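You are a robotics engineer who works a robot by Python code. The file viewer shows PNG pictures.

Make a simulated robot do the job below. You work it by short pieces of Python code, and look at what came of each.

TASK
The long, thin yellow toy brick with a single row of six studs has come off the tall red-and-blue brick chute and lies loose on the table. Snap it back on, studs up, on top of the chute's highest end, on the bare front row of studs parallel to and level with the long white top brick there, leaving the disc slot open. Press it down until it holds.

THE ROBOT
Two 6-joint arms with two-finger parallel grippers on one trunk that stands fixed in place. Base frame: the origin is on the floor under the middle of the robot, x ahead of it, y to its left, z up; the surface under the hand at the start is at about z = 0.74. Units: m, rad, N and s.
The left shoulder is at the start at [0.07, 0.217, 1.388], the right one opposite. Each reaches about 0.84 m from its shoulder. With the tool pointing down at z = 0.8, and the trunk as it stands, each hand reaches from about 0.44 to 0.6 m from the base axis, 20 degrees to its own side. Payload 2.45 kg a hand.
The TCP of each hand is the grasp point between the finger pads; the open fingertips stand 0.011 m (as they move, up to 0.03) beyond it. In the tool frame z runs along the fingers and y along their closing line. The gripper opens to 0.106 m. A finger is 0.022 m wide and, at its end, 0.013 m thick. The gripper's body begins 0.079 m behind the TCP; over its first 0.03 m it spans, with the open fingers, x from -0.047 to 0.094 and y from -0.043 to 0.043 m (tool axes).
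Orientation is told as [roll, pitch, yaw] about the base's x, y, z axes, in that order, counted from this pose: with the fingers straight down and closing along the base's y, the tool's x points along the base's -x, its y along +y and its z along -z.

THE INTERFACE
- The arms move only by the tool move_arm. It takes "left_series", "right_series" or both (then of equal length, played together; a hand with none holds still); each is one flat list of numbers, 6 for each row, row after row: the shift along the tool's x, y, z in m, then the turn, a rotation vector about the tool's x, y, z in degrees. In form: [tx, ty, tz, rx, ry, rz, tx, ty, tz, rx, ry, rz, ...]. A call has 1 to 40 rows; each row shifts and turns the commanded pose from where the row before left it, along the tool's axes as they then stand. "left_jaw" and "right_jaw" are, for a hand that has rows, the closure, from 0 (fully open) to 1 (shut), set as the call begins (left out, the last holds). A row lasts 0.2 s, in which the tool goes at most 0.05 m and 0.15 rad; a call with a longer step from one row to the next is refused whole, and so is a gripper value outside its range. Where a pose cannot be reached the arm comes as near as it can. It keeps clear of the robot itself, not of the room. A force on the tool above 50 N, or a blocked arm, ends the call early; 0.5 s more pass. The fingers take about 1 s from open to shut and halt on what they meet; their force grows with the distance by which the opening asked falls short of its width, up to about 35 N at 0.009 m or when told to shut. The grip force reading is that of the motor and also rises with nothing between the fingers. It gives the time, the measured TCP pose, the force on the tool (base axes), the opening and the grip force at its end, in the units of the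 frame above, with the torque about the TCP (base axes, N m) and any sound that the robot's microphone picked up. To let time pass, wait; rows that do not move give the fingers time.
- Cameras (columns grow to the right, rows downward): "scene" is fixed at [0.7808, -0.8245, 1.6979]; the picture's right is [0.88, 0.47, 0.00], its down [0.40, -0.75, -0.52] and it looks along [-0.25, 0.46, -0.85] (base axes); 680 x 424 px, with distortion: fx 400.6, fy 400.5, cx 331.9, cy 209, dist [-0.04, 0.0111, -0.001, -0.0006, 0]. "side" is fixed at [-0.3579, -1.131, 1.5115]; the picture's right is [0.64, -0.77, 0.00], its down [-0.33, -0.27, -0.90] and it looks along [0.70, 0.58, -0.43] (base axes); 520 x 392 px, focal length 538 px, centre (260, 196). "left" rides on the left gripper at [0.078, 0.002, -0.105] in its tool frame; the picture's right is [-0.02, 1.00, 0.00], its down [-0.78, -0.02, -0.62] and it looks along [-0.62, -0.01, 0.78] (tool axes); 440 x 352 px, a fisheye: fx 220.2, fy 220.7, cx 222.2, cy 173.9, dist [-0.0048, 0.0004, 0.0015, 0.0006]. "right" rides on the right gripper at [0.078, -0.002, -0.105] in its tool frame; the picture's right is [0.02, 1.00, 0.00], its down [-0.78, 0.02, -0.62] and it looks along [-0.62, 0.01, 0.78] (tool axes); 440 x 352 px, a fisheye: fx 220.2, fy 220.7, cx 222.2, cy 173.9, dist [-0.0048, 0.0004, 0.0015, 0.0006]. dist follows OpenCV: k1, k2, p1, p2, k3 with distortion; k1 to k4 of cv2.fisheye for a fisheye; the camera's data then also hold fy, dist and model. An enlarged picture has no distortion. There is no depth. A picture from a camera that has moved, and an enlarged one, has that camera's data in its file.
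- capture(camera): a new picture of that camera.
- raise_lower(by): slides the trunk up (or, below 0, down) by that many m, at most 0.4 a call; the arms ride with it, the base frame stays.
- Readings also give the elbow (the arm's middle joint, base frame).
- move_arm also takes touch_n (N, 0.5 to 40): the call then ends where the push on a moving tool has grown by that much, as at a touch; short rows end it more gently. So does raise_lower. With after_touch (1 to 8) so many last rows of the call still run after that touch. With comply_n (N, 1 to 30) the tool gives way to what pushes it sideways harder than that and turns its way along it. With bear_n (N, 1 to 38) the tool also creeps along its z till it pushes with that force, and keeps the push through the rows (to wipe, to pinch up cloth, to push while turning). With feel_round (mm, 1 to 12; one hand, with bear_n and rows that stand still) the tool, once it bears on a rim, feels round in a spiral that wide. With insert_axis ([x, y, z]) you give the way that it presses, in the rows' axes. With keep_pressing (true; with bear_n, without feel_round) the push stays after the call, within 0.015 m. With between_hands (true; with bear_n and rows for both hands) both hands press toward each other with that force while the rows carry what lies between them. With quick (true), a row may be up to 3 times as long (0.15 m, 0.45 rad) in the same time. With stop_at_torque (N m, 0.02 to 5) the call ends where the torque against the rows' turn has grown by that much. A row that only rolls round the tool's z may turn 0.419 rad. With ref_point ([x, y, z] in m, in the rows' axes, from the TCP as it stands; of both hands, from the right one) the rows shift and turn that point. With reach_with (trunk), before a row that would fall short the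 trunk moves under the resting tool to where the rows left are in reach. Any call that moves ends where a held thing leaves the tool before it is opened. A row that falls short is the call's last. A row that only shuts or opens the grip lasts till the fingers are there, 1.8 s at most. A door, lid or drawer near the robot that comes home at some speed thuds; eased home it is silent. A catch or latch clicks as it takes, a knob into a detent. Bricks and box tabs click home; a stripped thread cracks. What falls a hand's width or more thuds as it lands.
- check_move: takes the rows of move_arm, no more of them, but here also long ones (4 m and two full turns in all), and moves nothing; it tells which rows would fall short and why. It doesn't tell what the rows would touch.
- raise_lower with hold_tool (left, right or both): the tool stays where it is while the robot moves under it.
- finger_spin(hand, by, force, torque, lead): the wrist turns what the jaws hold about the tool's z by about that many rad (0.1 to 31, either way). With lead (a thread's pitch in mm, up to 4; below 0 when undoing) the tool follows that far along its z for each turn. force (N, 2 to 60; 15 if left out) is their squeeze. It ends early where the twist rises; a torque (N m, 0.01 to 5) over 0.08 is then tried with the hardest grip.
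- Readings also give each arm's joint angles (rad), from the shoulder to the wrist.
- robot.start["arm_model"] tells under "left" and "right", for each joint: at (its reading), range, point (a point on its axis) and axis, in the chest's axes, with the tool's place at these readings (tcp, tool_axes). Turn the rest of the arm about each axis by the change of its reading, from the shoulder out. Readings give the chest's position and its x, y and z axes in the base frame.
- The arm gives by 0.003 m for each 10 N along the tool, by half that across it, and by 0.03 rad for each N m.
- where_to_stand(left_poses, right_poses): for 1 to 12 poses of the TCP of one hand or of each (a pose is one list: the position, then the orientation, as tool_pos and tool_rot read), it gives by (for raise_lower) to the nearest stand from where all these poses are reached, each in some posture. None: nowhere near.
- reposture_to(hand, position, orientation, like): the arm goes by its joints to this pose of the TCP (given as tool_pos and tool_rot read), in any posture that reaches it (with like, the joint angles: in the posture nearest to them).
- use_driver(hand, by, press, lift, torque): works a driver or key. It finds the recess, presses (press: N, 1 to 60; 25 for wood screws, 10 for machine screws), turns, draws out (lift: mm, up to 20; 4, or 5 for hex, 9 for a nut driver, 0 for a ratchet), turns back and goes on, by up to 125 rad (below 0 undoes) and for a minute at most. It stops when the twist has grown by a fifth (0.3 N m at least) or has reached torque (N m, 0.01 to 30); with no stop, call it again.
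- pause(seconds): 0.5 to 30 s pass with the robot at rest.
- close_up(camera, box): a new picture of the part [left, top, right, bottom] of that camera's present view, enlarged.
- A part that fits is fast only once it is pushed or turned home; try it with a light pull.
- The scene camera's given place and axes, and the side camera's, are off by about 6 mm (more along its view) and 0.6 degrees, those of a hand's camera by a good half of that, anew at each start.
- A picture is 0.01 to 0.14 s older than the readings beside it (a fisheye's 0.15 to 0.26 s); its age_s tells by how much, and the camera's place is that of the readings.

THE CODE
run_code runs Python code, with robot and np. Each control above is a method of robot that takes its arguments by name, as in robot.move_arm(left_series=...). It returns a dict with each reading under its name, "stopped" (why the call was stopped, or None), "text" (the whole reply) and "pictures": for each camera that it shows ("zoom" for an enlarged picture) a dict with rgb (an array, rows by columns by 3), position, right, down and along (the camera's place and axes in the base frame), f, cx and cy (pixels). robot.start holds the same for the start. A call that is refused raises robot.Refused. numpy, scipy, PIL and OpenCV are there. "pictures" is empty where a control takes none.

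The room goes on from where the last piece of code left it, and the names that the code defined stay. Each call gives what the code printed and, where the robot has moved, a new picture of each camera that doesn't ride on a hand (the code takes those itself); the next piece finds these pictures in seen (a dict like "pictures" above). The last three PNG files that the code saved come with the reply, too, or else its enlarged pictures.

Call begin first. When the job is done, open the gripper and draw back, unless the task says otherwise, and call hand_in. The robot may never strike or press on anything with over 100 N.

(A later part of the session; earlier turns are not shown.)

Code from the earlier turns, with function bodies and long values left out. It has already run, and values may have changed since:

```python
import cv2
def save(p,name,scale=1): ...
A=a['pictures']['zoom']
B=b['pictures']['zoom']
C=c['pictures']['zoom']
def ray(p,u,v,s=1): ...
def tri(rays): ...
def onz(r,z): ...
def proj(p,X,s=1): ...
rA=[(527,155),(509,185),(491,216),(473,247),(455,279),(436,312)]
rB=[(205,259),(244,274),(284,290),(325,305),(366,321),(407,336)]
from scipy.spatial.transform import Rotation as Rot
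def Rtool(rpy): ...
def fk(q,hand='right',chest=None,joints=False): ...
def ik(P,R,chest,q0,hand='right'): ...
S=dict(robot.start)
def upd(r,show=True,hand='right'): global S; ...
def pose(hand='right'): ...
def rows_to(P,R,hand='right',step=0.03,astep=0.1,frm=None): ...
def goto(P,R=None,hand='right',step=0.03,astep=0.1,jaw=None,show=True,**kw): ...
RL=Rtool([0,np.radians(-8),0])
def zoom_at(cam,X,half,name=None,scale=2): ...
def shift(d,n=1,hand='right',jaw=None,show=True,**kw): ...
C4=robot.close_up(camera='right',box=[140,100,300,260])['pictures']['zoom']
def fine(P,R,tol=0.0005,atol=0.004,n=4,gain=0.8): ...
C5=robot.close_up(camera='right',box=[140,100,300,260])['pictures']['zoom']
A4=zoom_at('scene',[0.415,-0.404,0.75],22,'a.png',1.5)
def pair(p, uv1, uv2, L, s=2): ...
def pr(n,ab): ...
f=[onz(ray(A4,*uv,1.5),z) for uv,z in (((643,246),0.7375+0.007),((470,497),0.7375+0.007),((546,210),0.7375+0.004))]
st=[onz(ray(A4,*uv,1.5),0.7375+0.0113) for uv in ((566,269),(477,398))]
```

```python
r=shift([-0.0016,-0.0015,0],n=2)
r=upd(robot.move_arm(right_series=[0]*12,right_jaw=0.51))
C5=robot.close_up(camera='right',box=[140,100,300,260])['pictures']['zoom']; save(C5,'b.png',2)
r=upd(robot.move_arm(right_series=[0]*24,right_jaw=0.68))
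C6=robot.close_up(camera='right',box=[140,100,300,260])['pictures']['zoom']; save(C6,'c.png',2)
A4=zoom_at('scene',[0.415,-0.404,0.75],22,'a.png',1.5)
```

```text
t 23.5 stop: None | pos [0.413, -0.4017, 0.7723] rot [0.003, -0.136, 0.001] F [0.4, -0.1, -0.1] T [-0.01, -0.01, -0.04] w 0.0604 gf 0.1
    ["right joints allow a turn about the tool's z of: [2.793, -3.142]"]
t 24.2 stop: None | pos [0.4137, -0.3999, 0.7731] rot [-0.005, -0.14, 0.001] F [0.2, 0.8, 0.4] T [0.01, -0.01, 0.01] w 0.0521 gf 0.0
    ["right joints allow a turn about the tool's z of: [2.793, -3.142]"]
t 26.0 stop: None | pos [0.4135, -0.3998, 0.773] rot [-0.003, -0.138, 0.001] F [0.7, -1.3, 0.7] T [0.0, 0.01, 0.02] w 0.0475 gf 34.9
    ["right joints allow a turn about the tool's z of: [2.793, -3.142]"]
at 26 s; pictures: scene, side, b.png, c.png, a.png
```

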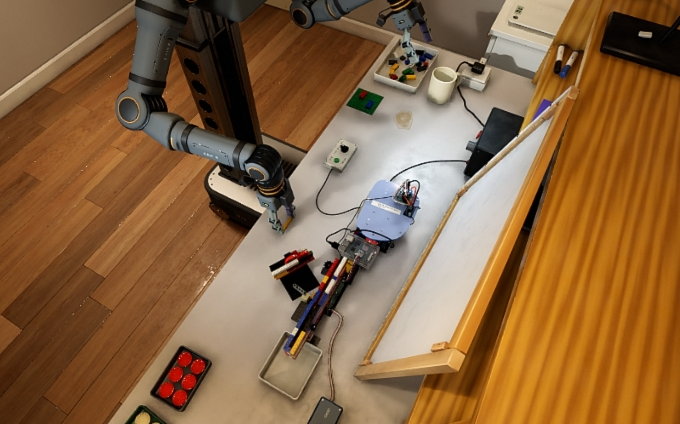

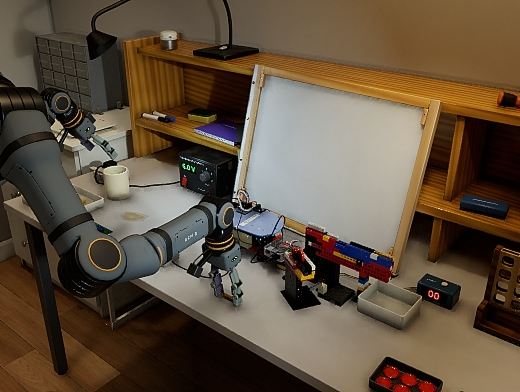

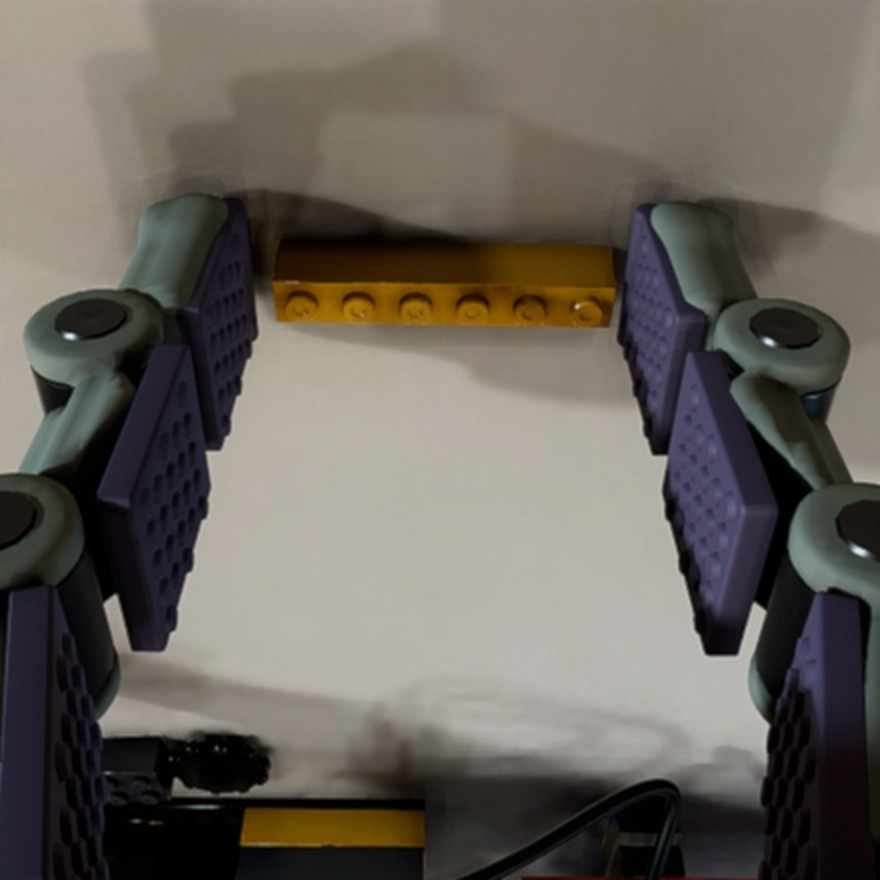

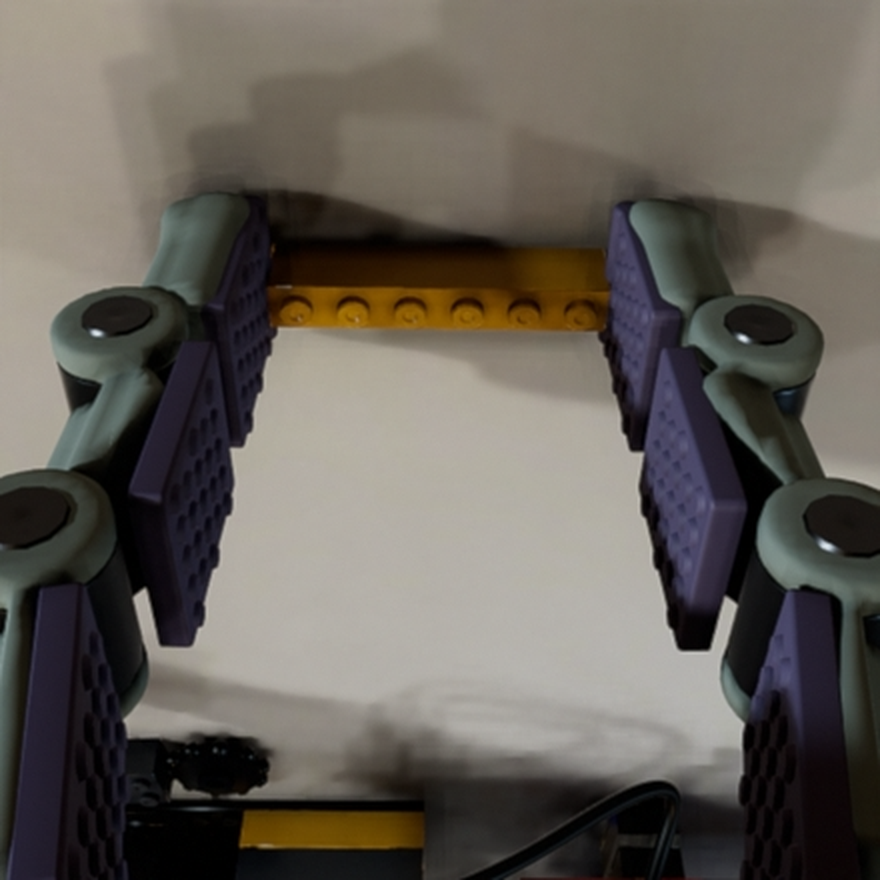

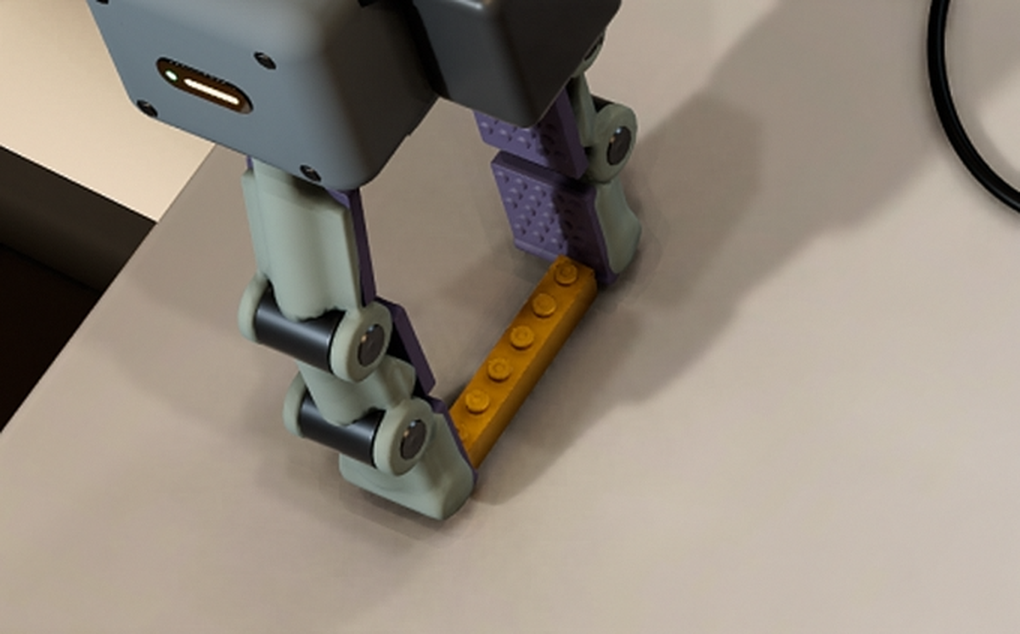

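```python
r=shift([0,0,0.01],n=3)
r=shift([0,0,0.05],n=4)
C7=robot.close_up(camera='right',box=[170,110,270,210])['pictures']['zoom']; save(C7,'c.png',2)
p,R=pose()
B7=zoom_at('side',p+[0.004,0,-0.025],22,'b.png',2)
chn=np.array(S['chest position']); q=S['right_joint angles']
for P in ([0.42,-0.40,0.86],[0.45,-0.42,0.90],[0.48,-0.44,0.93],[0.52,-0.47,0.95],[0.56,-0.49,0.95],[0.61,-0.505,0.94],[0.61,-0.505,0.90]):
    q,e=ik(np.array(P),RL,chn,q); print(P,q,round(e,4))
# launcher top, from the first pictures
print(tri([ray(A,98,163,1.5),ray(C,275,145,2)]), tri([ray(A,190,28,1.5),ray(C,587,133,2)]))
```

```text
t 27.0 stop: None | pos [0.4127, -0.4006, 0.7822] rot [-0.003, -0.138, -0.001] F [-0.4, 0.0, -0.9] T [-0.04, 0.02, 0.01] w 0.0475 gf 35.5
    ["right joints allow a turn about the tool's z of: [2.793, -3.142]"]
t 28.3 stop: None | pos [0.4128, -0.4004, 0.8328] rot [-0.003, -0.138, -0.001] F [-0.1, 0.1, -0.1] T [0.03, 0.0, -0.02] w 0.0475 gf 34.8
    ["right joints allow a turn about the tool's z of: [2.618, -3.142]"]
[0.42, -0.4, 0.86] [-0.16    1.0231  0.      1.9218  0.964  -1.4666  0.2997] 0.0
[0.45, -0.42, 0.9] [ 0.0156  1.0003  0.      1.8367  0.9906 -1.5945  0.2233] 0.0
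[0.48, -0.44, 0.93] [ 0.2065  0.9171  0.      1.7129  0.9312 -1.7259  0.1145] 0.0
[0.52, -0.47, 0.95] [ 0.4402  0.7975  0.      1.4875  0.7823 -1.8153 -0.0608] 0.0
[0.56, -0.49, 0.95] [ 0.6426  0.6824  0.      1.2298  0.6041 -1.8025 -0.2178] 0.0
[0.61, -0.505, 0.94] [ 0.9123  0.5636  0.      0.8185  0.3948 -1.6699 -0.3752] 0.0
[0.61, -0.505, 0.9] [ 0.8863  0.5456  0.      0.7414  0.391  -1.5697 -0.3925] 0.0
(array([ 0.5297, -0.5436,  0.8679]), [0.0087, 0.0087]) (array([ 0.531 , -0.4906,  0.8543]), [0.0026, 0.0026])
at 28 s; pictures: scene, side, c.png, b.png
```

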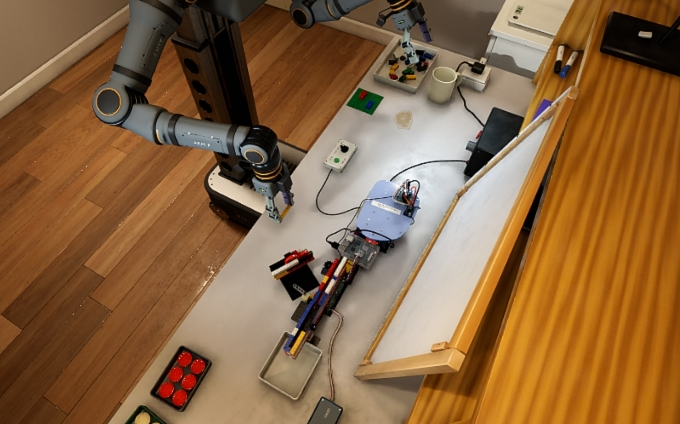

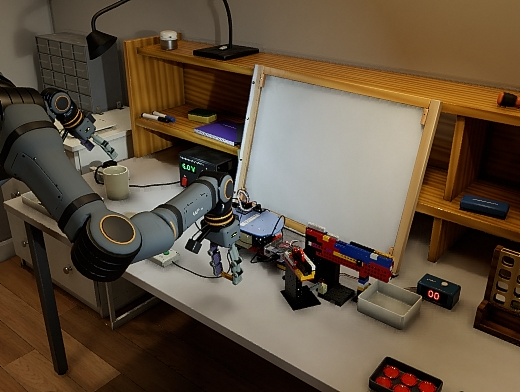

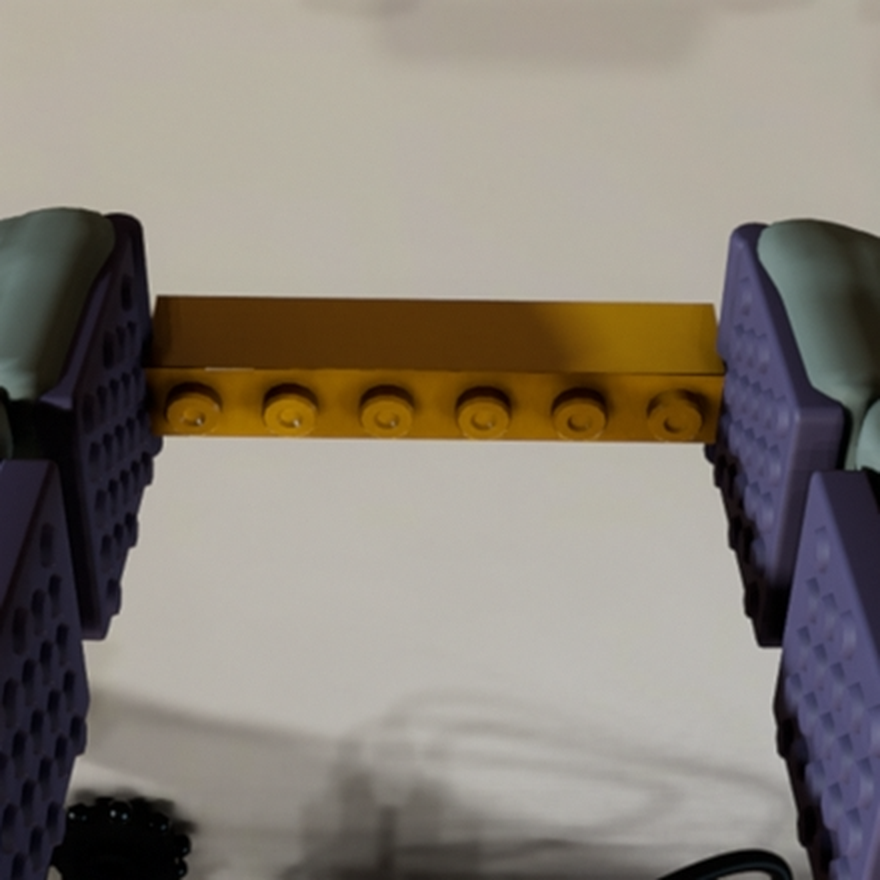

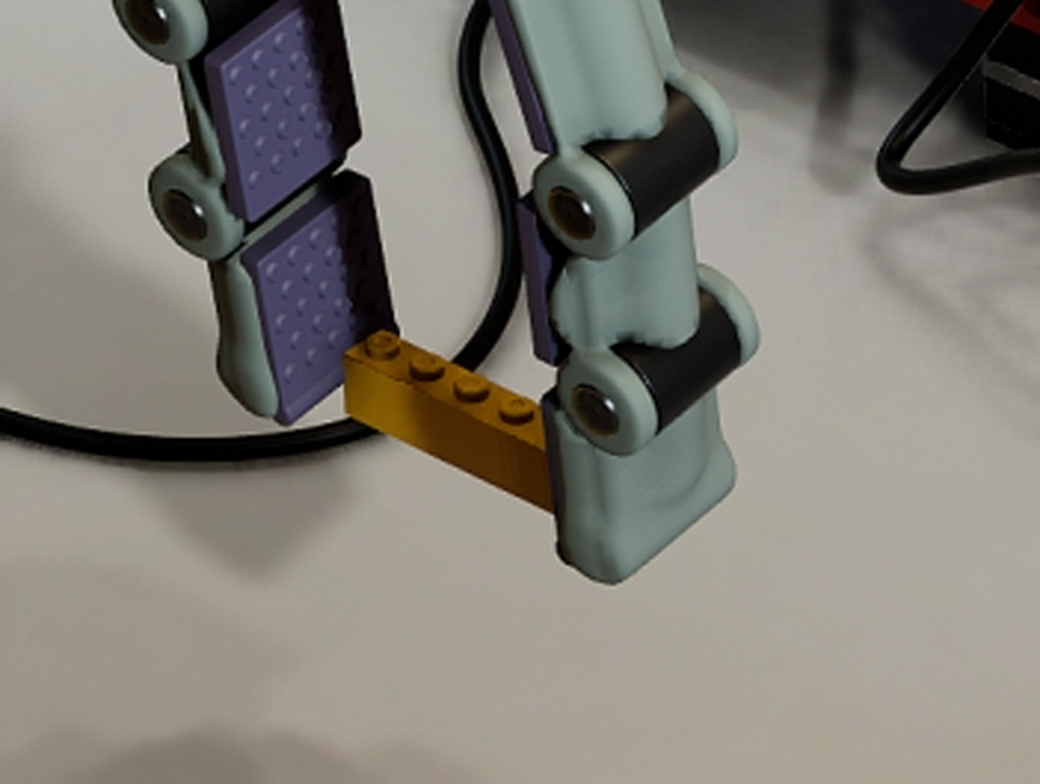

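```python
def path(Ps,step=0.015,**kw):
    p,R=pose(); R=RL; rows=[]
    for P in Ps:
        rows+=rows_to(P,R,step=step,frm=(p,R)); p=np.array(P,float)
    print(len(rows)//6, robot.check_move(right_series=rows)['text'])
    return upd(robot.move_arm(right_series=rows,**kw))
r=path([[0.42,-0.40,0.88],[0.47,-0.43,0.935],[0.52,-0.47,0.95],[0.58,-0.506,0.95]])
print(r['right_joint angles'],r['chest position'])
c=robot.capture(camera='right'); save(c['pictures']['right'],'c.png',2)
```

```text
20 every row is in reach
t 32.9 stop: None | pos [0.5792, -0.5078, 0.9498] rot [-0.003, -0.138, 0.001] F [-0.1, 0.4, -0.1] T [0.0, 0.01, 0.03] w 0.0475 gf 34.5
    ["right joints allow a turn about the tool's z of: [3.316, -2.618]"]
[0.747, 0.656, 0.0, 1.087, 0.532, -1.772, -0.297] [0.0035, -0.0013, 1.2384]
at 33 s; pictures: scene, side, c.png
```

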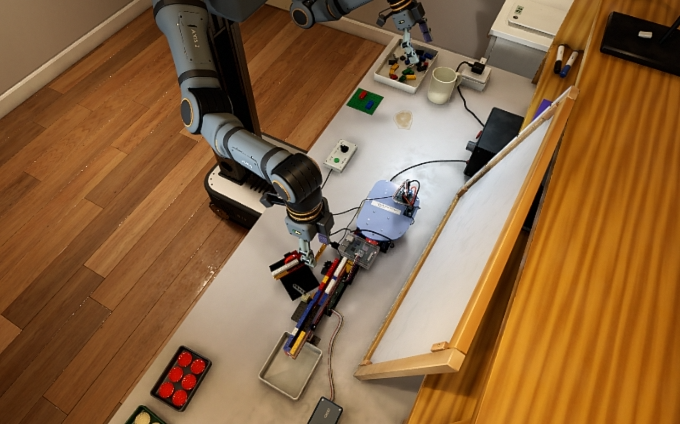

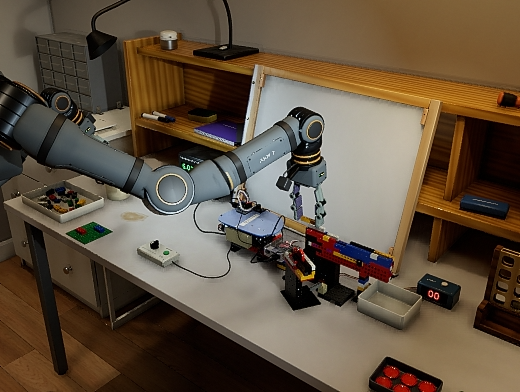

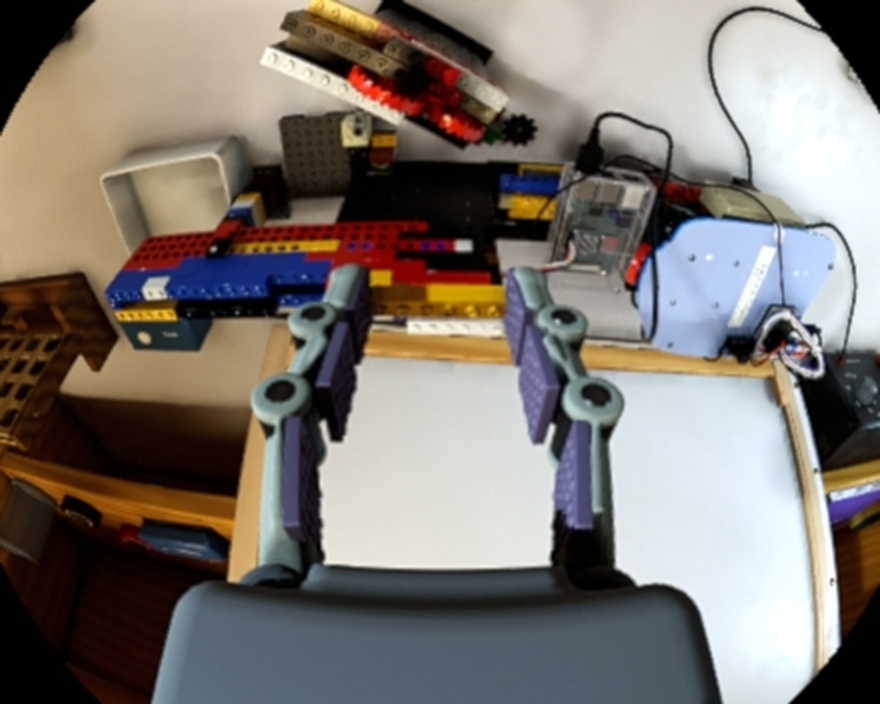

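```python
def sh(d,n=1,jaw=None,show=True,tail=0,**kw):
    row=list(RL.T@np.array(d,float)/n)+[0,0,0]
    a={'right_series':[float(x) for x in row]*n+[0]*6*tail}
    if jaw is not None: a['right_jaw']=jaw
    return upd(robot.move_arm(**a,**kw),show)
r=sh([0.029,0.001,0],n=4)
r=sh([0,0,-0.017],n=5,touch_n=3)
def look():
    global A8,B8,C8
    A8=robot.close_up(camera='scene',box=[305,245,365,290])['pictures']['zoom']; save(A8,'a.png',1.5)
    B8=robot.close_up(camera='side',box=[295,208,355,253])['pictures']['zoom']; save(B8,'b.png',2)
    C8=robot.close_up(camera='right',box=[170,90,270,190])['pictures']['zoom']; save(C8,'c.png',2)
look()
```

```text
t 34.4 stop: None | pos [0.6086, -0.5062, 0.9496] rot [-0.003, -0.138, 0.001] F [0.7, 0.5, 0.4] T [0.0, -0.02, 0.0] w 0.0475 gf 35.1
    ["right joints allow a turn about the tool's z of: [3.316, -2.618]"]
t 36.5 stop: None | pos [0.6103, -0.5063, 0.932] rot [-0.003, -0.138, 0.001] F [0.1, 0.0, 0.0] T [-0.02, -0.06, -0.01] w 0.0475 gf 35.3
    ["right joints allow a turn about the tool's z of: [3.316, -2.618]"]
at 37 s; pictures: scene, side, a.png, b.png, c.png
```

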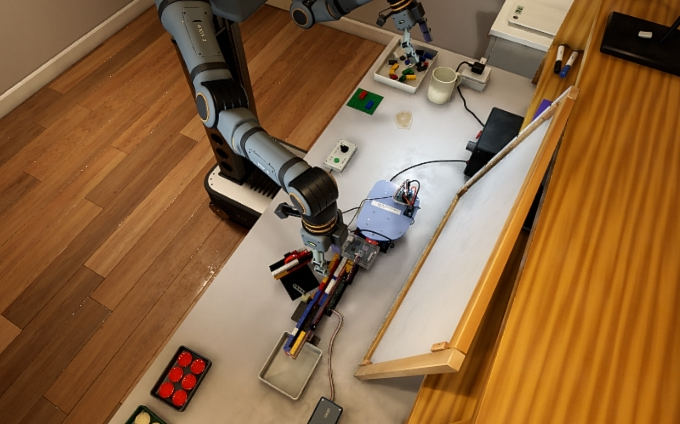

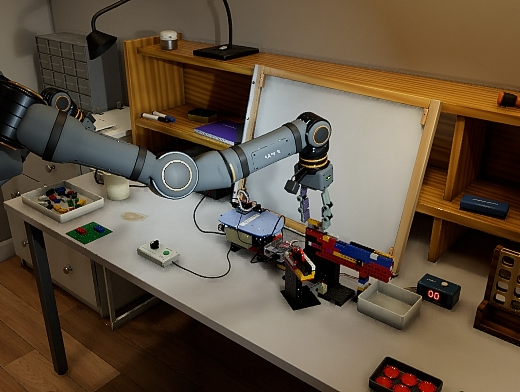

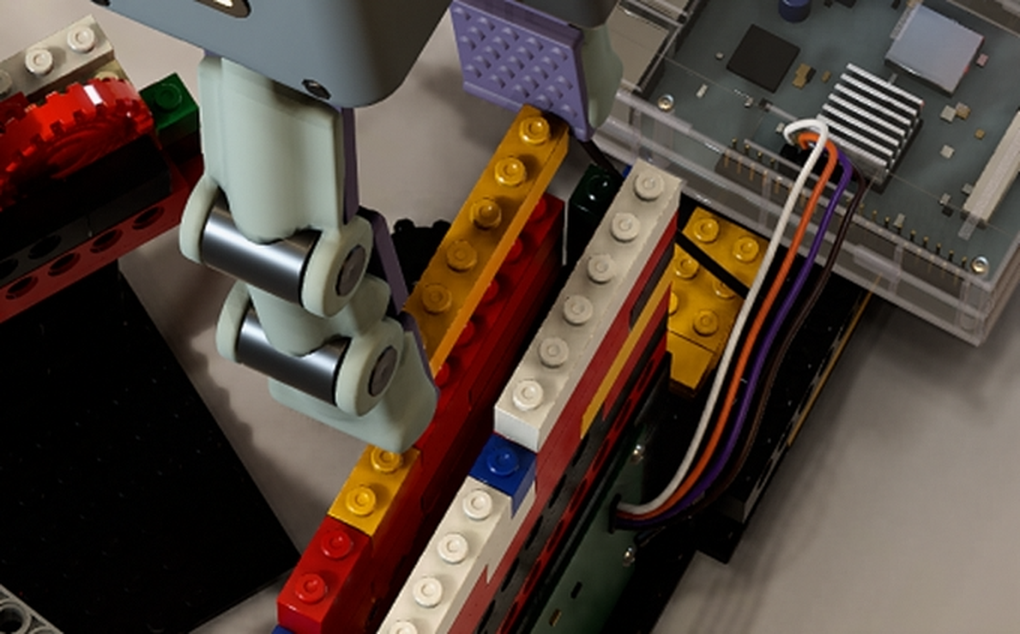

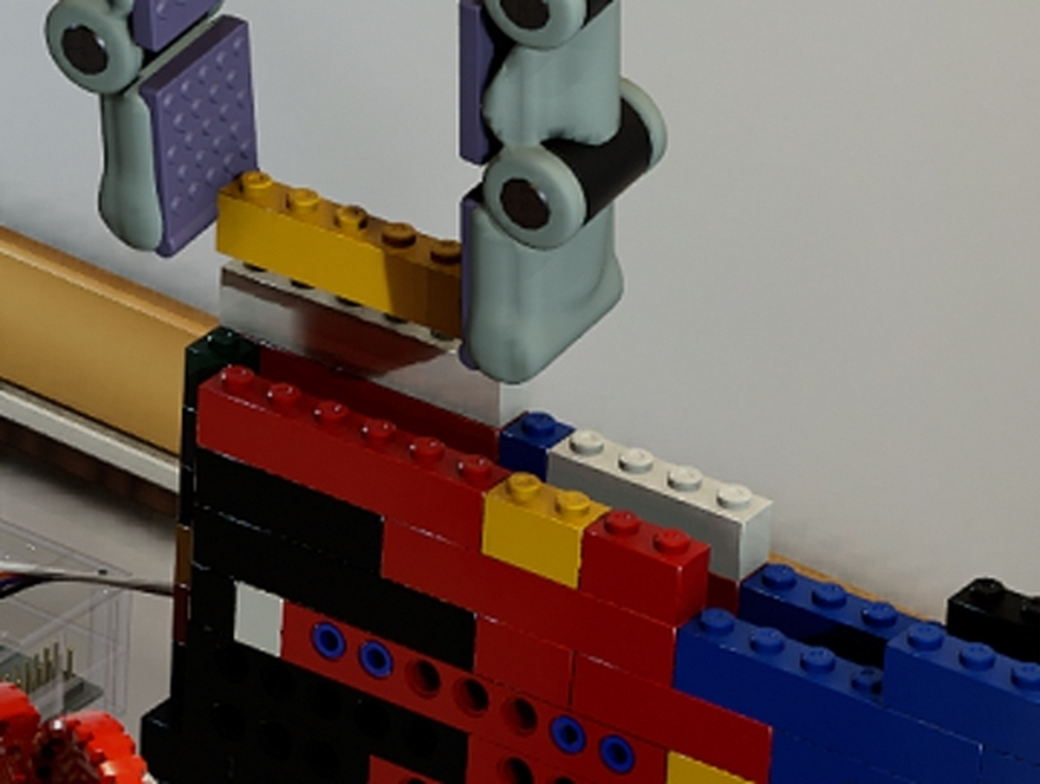

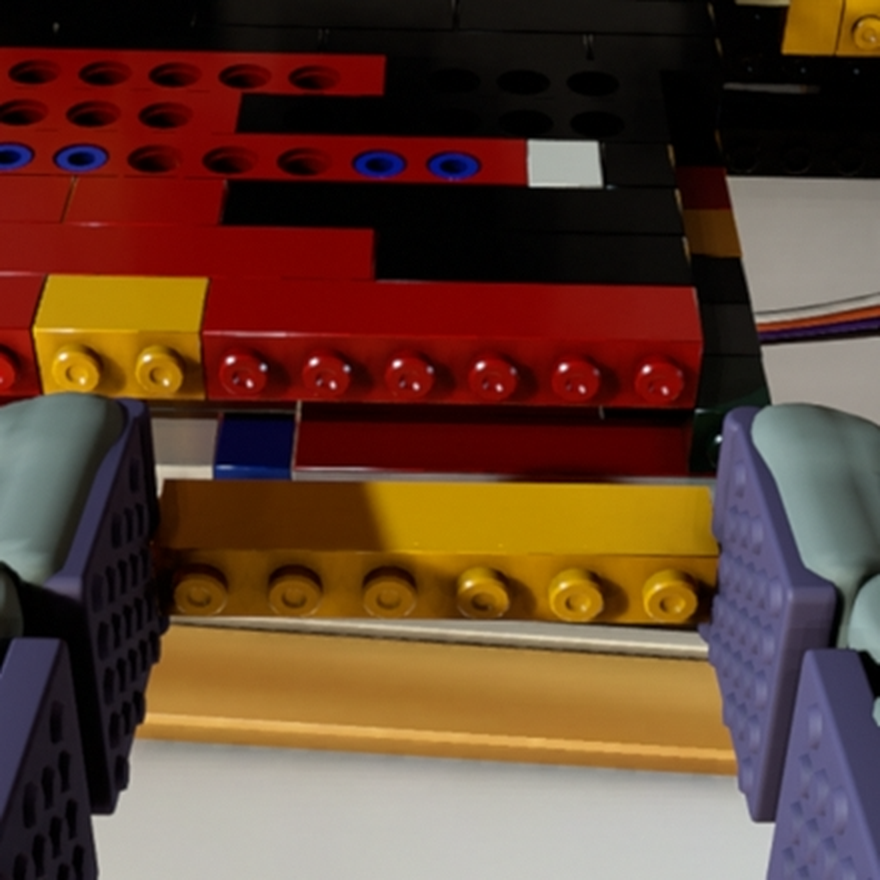

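```python
RED=np.array([[0.6132,-0.4896-0.008*i,0.8774] for i in range(6)])
def camfix(p,uvs,s,pts=RED):
    off=[]
    for uv,X in zip(uvs,pts):
        o,d=ray(p,*uv,s); v=X-o; off.append(v-d*(v@d))
    return np.mean(off,0)
offA=camfix(A,rA,1.5); offB=camfix(B,rB,2)
def rel(yA,yB,yC=None,rC=None):
    if rC is not None: offC=camfix(C8,rC,2)
    out=[]
    for i in range(len(yA)):
        rs=[]
        o,d=ray(A8,*yA[i],1.5); rs.append((o+offA,d))
        o,d=ray(B8,*yB[i],2); rs.append((o+offB,d))
        x2,e2=tri(rs)
        if rC is not None:
            o,d=ray(C8,*yC[i],2); rs.append((o+offC,d))
        x,e=tri(rs); out.append(x-RED[i]-[0,0,0.0096]); print((x2-RED[i]-[0,0,0.0096])*1000,out[-1]*1000,e)
    print('mean mm',np.mean(out,0)*1000)
rel([(535,128),(510,170),(486,212),(461,255),(436,298)],[(255,180),(303,198),(351,216),(399,234),(447,252)],
    [(671,601),(577,599),(484,597),(390,595),(295,594),(200,592)],[(659,381),(576,379),(493,378),(410,376),(327,375),(243,373)])
pr('red',pair(C8,(243,373),(659,381),0.04)); pr('yel',pair(C8,(200,592),(671,601),0.04))
pr('red ftop',pair(C8,(203,330),(702,339),0.0478)); pr('yel fbot',pair(C8,(164,480),(711,487),0.0478))
```

```text
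[ 0.5628 -1.0375 21.7612] [ 0.3778 -1.1679 21.5932] [0.0004, 0.0002, 0.0004]
[ 0.5036 -1.1287 21.6873] [ 0.3675 -1.1446 21.5089] [0.0003, 0.0003, 0.0003]
[ 0.5692 -1.0652 21.5387] [ 0.4738 -0.9885 21.3324] [0.0003, 0.0004, 0.0003]
[ 0.5535 -1.0845 21.4235] [ 0.5155 -0.9193 21.1961] [0.0003, 0.0004, 0.0002]
[ 0.5396 -1.0416 21.309 ] [ 0.5613 -0.8562 21.1233] [0.0003, 0.0004, 0.0002]
mean mm [ 0.4592 -1.0153 21.3508]
red [ 0.6198 -0.5095  0.8787] yaw 0.28
yel [ 0.6208 -0.5105  0.9091] yaw 0.22
red ftop [ 0.6166 -0.5095  0.8763] yaw 0.37
yel fbot [ 0.617  -0.5105  0.8987] yaw 0.71
at 37 s; pictures: none, as the robot has not moved
```

```python
r=sh([-0.0005,0.001,-0.016],n=8,touch_n=3,tail=1)
look()
```

```text
t 38.7 stop: None | pos [0.6088, -0.5042, 0.9161] rot [-0.003, -0.138, 0.001] F [-0.2, 0.1, -0.5] T [0.01, 0.04, -0.03] w 0.0475 gf 34.5
    ["right joints allow a turn about the tool's z of: [3.316, -2.618]"]
at 39 s; pictures: scene, side, a.png, b.png, c.png
```

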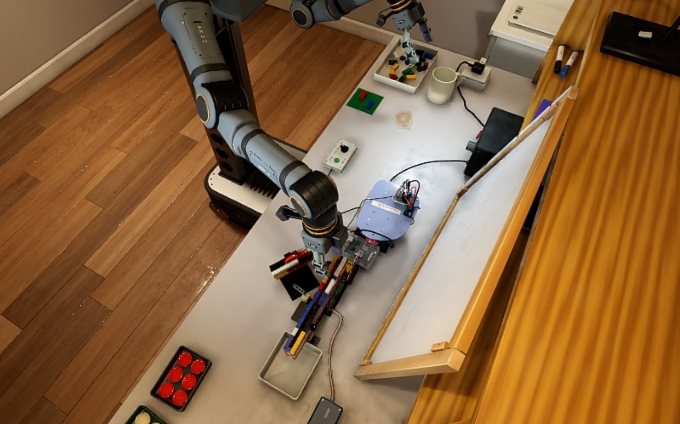

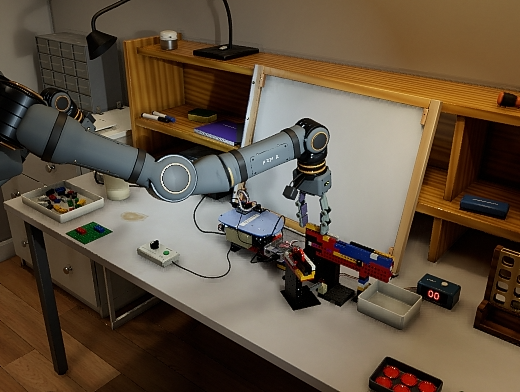

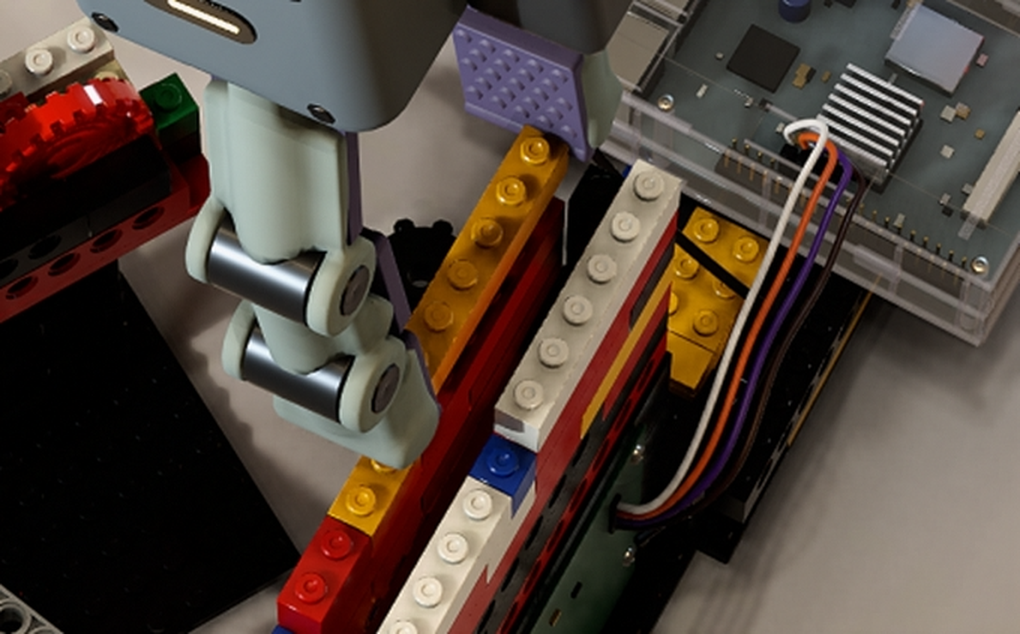

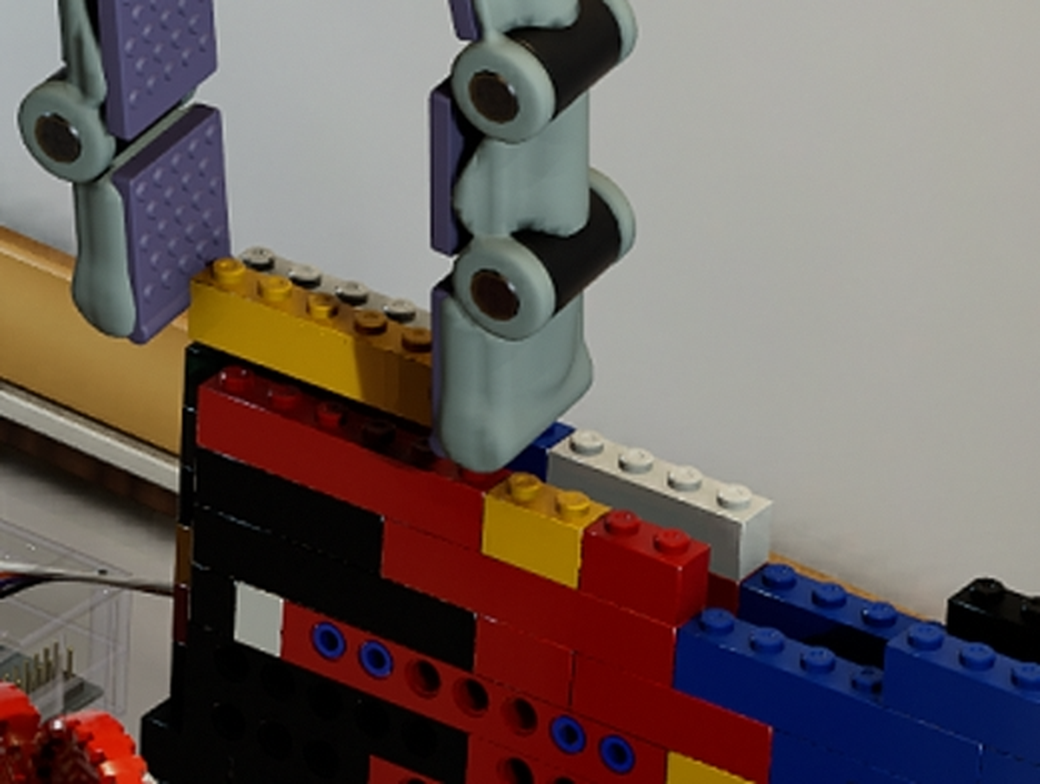

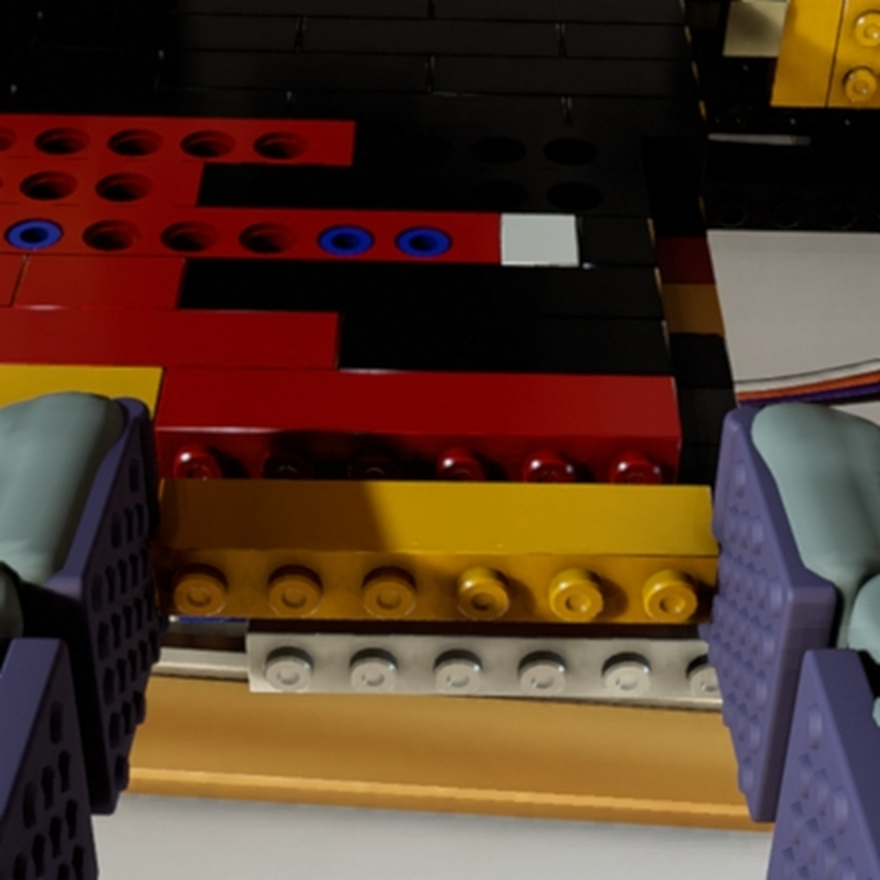

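```python
yC8=[(671,601),(577,599),(484,597),(390,595),(295,594),(200,592)]
WH=np.array([[0.6292,-0.4816-0.008*i,0.8870] for i in range(6)])
def rel(yA,yB,wC=None):
    if wC is not None: offC=camfix(C8,wC,2,WH[1:])
    out=[];o2=[]
    for i in range(len(yA)):
        rs=[]
        o,d=ray(A8,*yA[i],1.5); rs.append((o+offA,d))
        o,d=ray(B8,*yB[i],2); rs.append((o+offB,d))
        x2,e2=tri(rs); o2.append(x2-RED[i]-[0,0,0.0096])
        if wC is not None:
            o,d=ray(C8,*yC8[i],2); rs.append((o+offC,d))
        x,e=tri(rs); out.append(x-RED[i]-[0,0,0.0096]); print(o2[-1]*1000,out[-1]*1000,e)
    print('mean mm',np.mean(o2,0)*1000,np.mean(out,0)*1000)
rel([(535,149),(511,190),(487,232),(462,273),(438,316)],[(228,266),(275,285),(322,302),(369,320),(417,338)],[(627,679),(542,677),(458,675),(374,673),(290,671)])
pr('red ftop',pair(C8,(154,428),(681,436),0.0478)); pr('yel fbot',pair(C8,(164,480),(711,487),0.0478))
```

```text
[-0.7633  1.8185  7.6471] [-0.7736  1.4676  7.9095] [0.0003, 0.0003, 0.0004]
[-0.7972  1.8768  7.404 ] [-0.7423  1.6378  7.6975] [0.0002, 0.0003, 0.0003]
[-0.7585  1.9017  7.3965] [-0.6612  1.8384  7.5962] [0.0001, 0.0002, 0.0003]
[-0.899   1.9684  7.3702] [-0.7288  2.0211  7.5464] [0.0002, 0.0003, 0.0004]
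[-0.798   2.0012  7.2312] [-0.5604  2.1471  7.3785] [0.0003, 0.0003, 0.0005]
mean mm [-0.8032  1.9133  7.4098] [-0.6932  1.8224  7.6256]
red ftop [ 0.6174 -0.5099  0.8752] yaw 0.5
yel fbot [ 0.6168 -0.508   0.8833] yaw 0.67
at 39 s; pictures: none, as the robot has not moved
```

```python
def up(p,s): return cv2.resize(p['rgb'],None,fx=s,fy=s,interpolation=cv2.INTER_CUBIC)
refA,refB=up(A8,1.5),up(B8,2); A0,B0=A8,B8
ref_off=np.array([-0.75,1.87,7.5])/1000
def track(ref,img,box,m=90):
    l,t,r_,b=box; T=ref[t:b,l:r_]; l2,t2=max(l-m,0),max(t-m,0)
    I=img[t2:b+m,l2:r_+m]; M=cv2.matchTemplate(I.astype(np.float32),T.astype(np.float32),cv2.TM_CCOEFF_NORMED)
    _,mx,_,(x,y)=cv2.minMaxLoc(M)
    def sub(a,b,c): return 0.5*(a-c)/(a-2*b+c)
    return np.array([x+sub(*M[y,x-1:x+2])+l2-l,y+sub(*M[y-1:y+2,x])+t2-t]),mx
def meas():
    look()
    dA,sa=track(refA,up(A8,1.5),(470,40,570,165)); dB,sb=track(refB,up(B8,2),(120,150,225,300))
    a0=np.array([535,149]);b0=np.array([228,266])
    def T(a,b):
        o,d=ray(A8,*a,1.5);o2,d2=ray(B8,*b,2); return tri([(o+offA,d),(o2+offB,d2)])
    x0,_=T(a0,b0);x1,e=T(a0+dA,b0+dB)
    off=ref_off+x1-x0; print('offset mm',off*1000,'dA',dA,'dB',dB,round(sa,2),round(sb,2),e); return off
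r=sh([0.0005,-0.0013,-0.002],n=4,tail=1)
off=meas()
```

```text
t 39.7 stop: None | pos [0.6096, -0.5055, 0.9149] rot [-0.003, -0.138, 0.001] F [-0.2, 0.7, -0.3] T [0.02, -0.01, -0.04] w 0.0475 gf 34.6
    ["right joints allow a turn about the tool's z of: [3.316, -2.618]"]
offset mm [-0.1297  0.3507  4.9249] dA [-1.241 16.645] dB [10.5524 17.7254] 0.97 0.98 [0.0, 0.0]
at 40 s; pictures: scene, side, a.png, b.png, c.png
```

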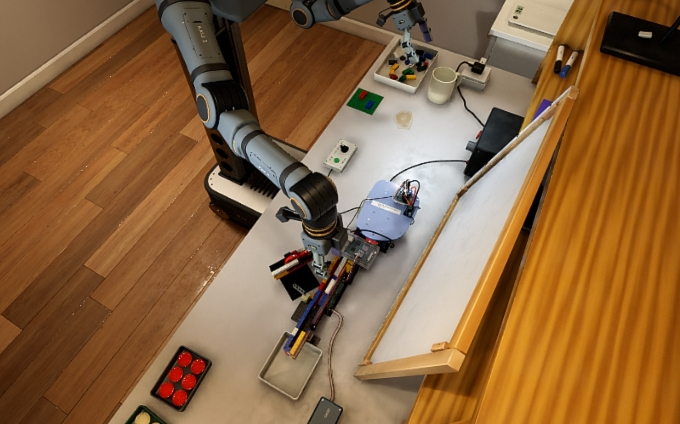

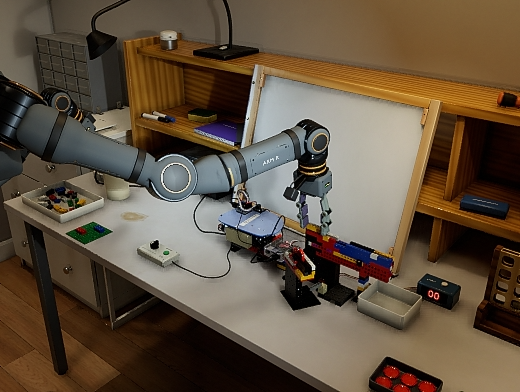

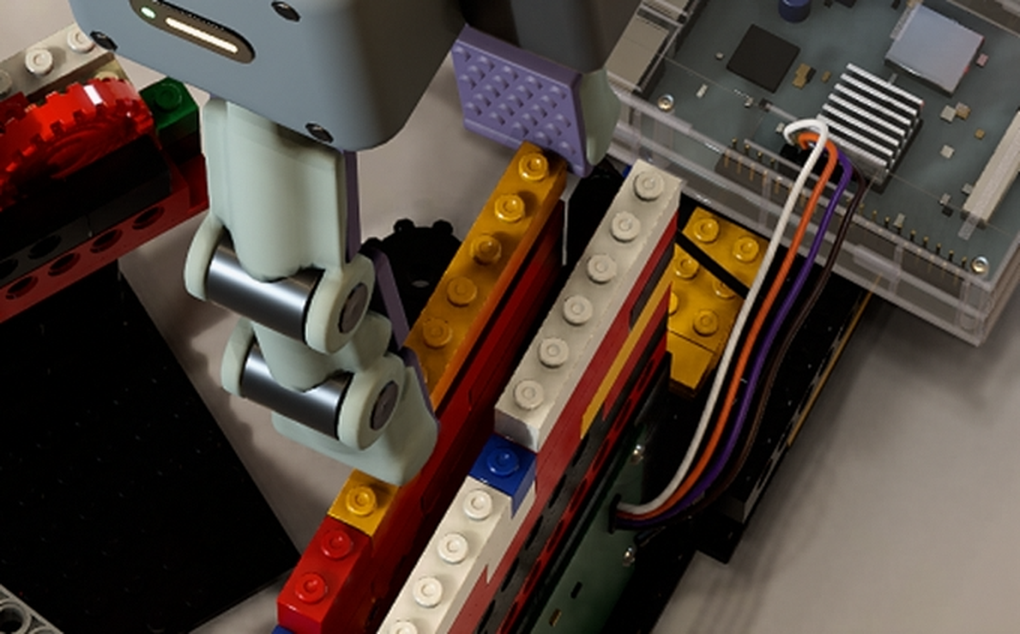

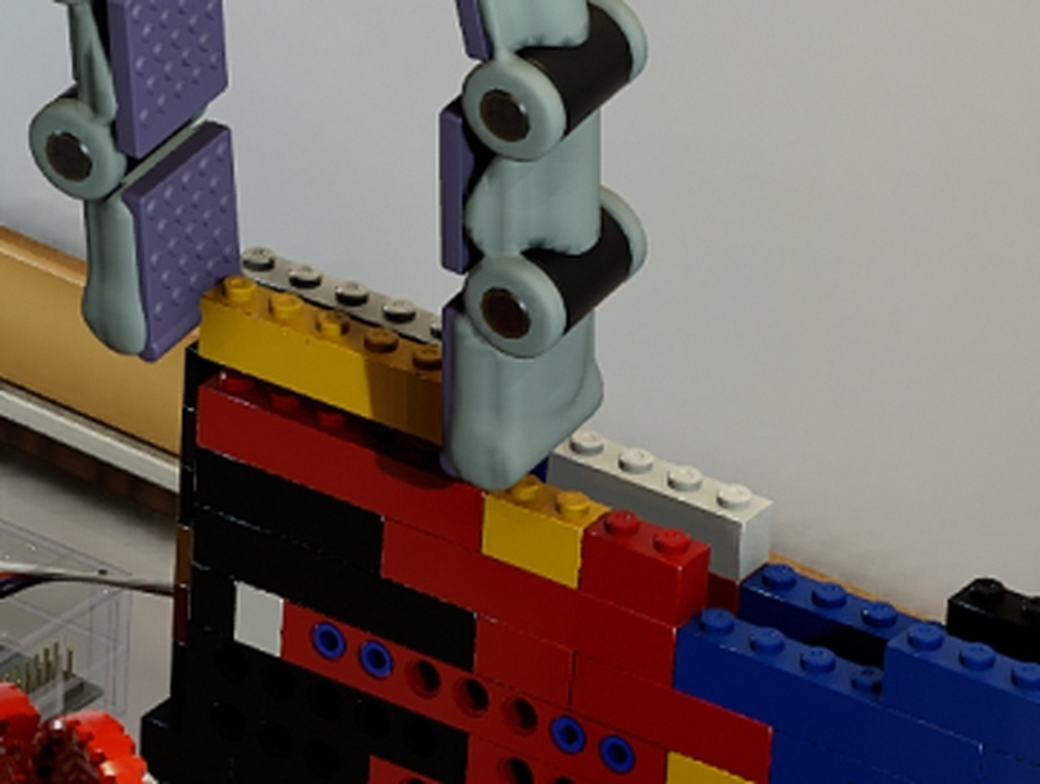

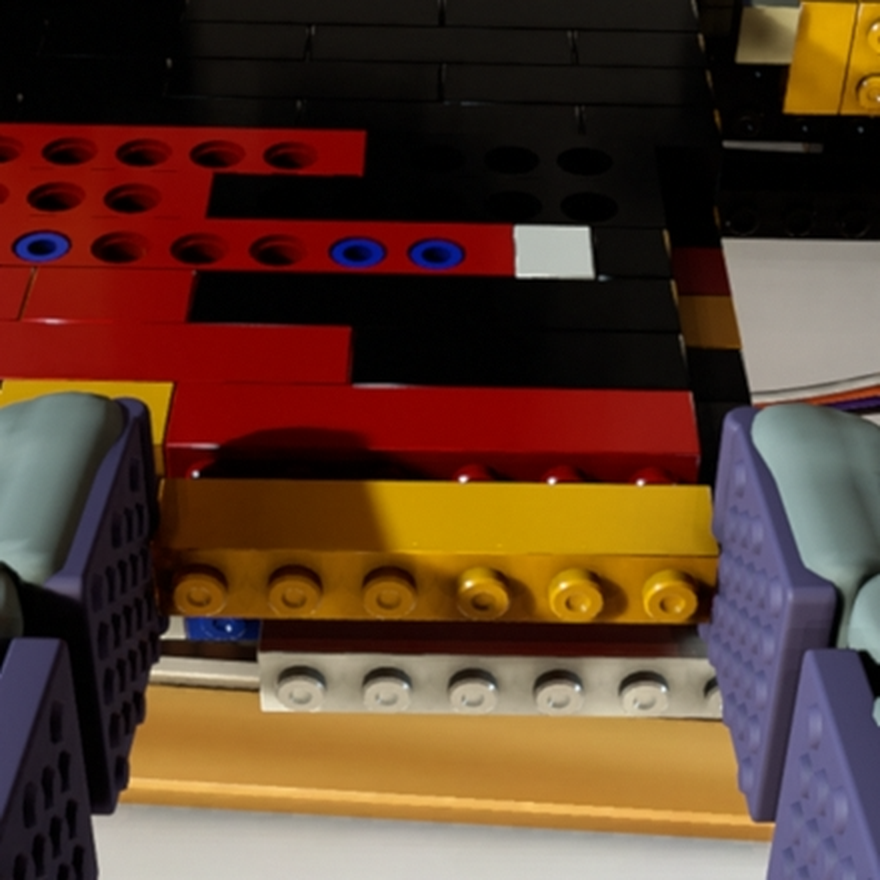

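```python
r=sh([0.0001,-0.0003,-0.002],n=3,tail=1)
off=meas()
r=sh([-off[0]*0.7,-off[1]*0.7,-0.0005],n=1,tail=1)
r=sh([0,0,-0.004],n=10,touch_n=3)
r=upd(robot.pause(seconds=0.6))
off=meas()
```

```text
t 40.6 stop: None | pos [0.6092, -0.5067, 0.9124] rot [-0.003, -0.138, 0.001] F [-0.5, -0.4, 0.7] T [0.01, -0.03, 0.02] w 0.0475 gf 35.1
    ["right joints allow a turn about the tool's z of: [3.316, -2.618]"]
offset mm [-0.148  -1.0191  2.5376] dA [-5.5842 29.9873] dB [17.8727 35.7211] 0.94 0.99 [0.0, 0.0]
t 41.1 stop: None | pos [0.6092, -0.5065, 0.9123] rot [-0.003, -0.138, 0.001] F [0.5, -0.5, -0.2] T [0.01, -0.01, -0.01] w 0.0475 gf 35.3
    ["right joints allow a turn about the tool's z of: [3.316, -2.618]"]
t 43.4 stop: None | pos [0.6081, -0.5057, 0.9098] rot [-0.003, -0.14, 0.001] F [-0.1, -0.9, 2.2] T [0.01, -0.07, -0.06] w 0.0475 gf 34.7
    ["right joints allow a turn about the tool's z of: [3.316, -2.618]"]
t 44.0 stop: None | pos [0.6078, -0.5055, 0.9097] rot [-0.003, -0.14, 0.001] F [-0.4, -0.1, 2.8] T [0.01, -0.03, 0.0] w 0.0475 gf 34.7
offset mm [-1.3941 -0.0057 -0.2279] dA [-9.7546 28.931 ] dB [ 5.8631 53.9875] 0.94 0.99 [0.0, 0.0]
at 44 s; pictures: scene, side, a.png, b.png, c.png
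```

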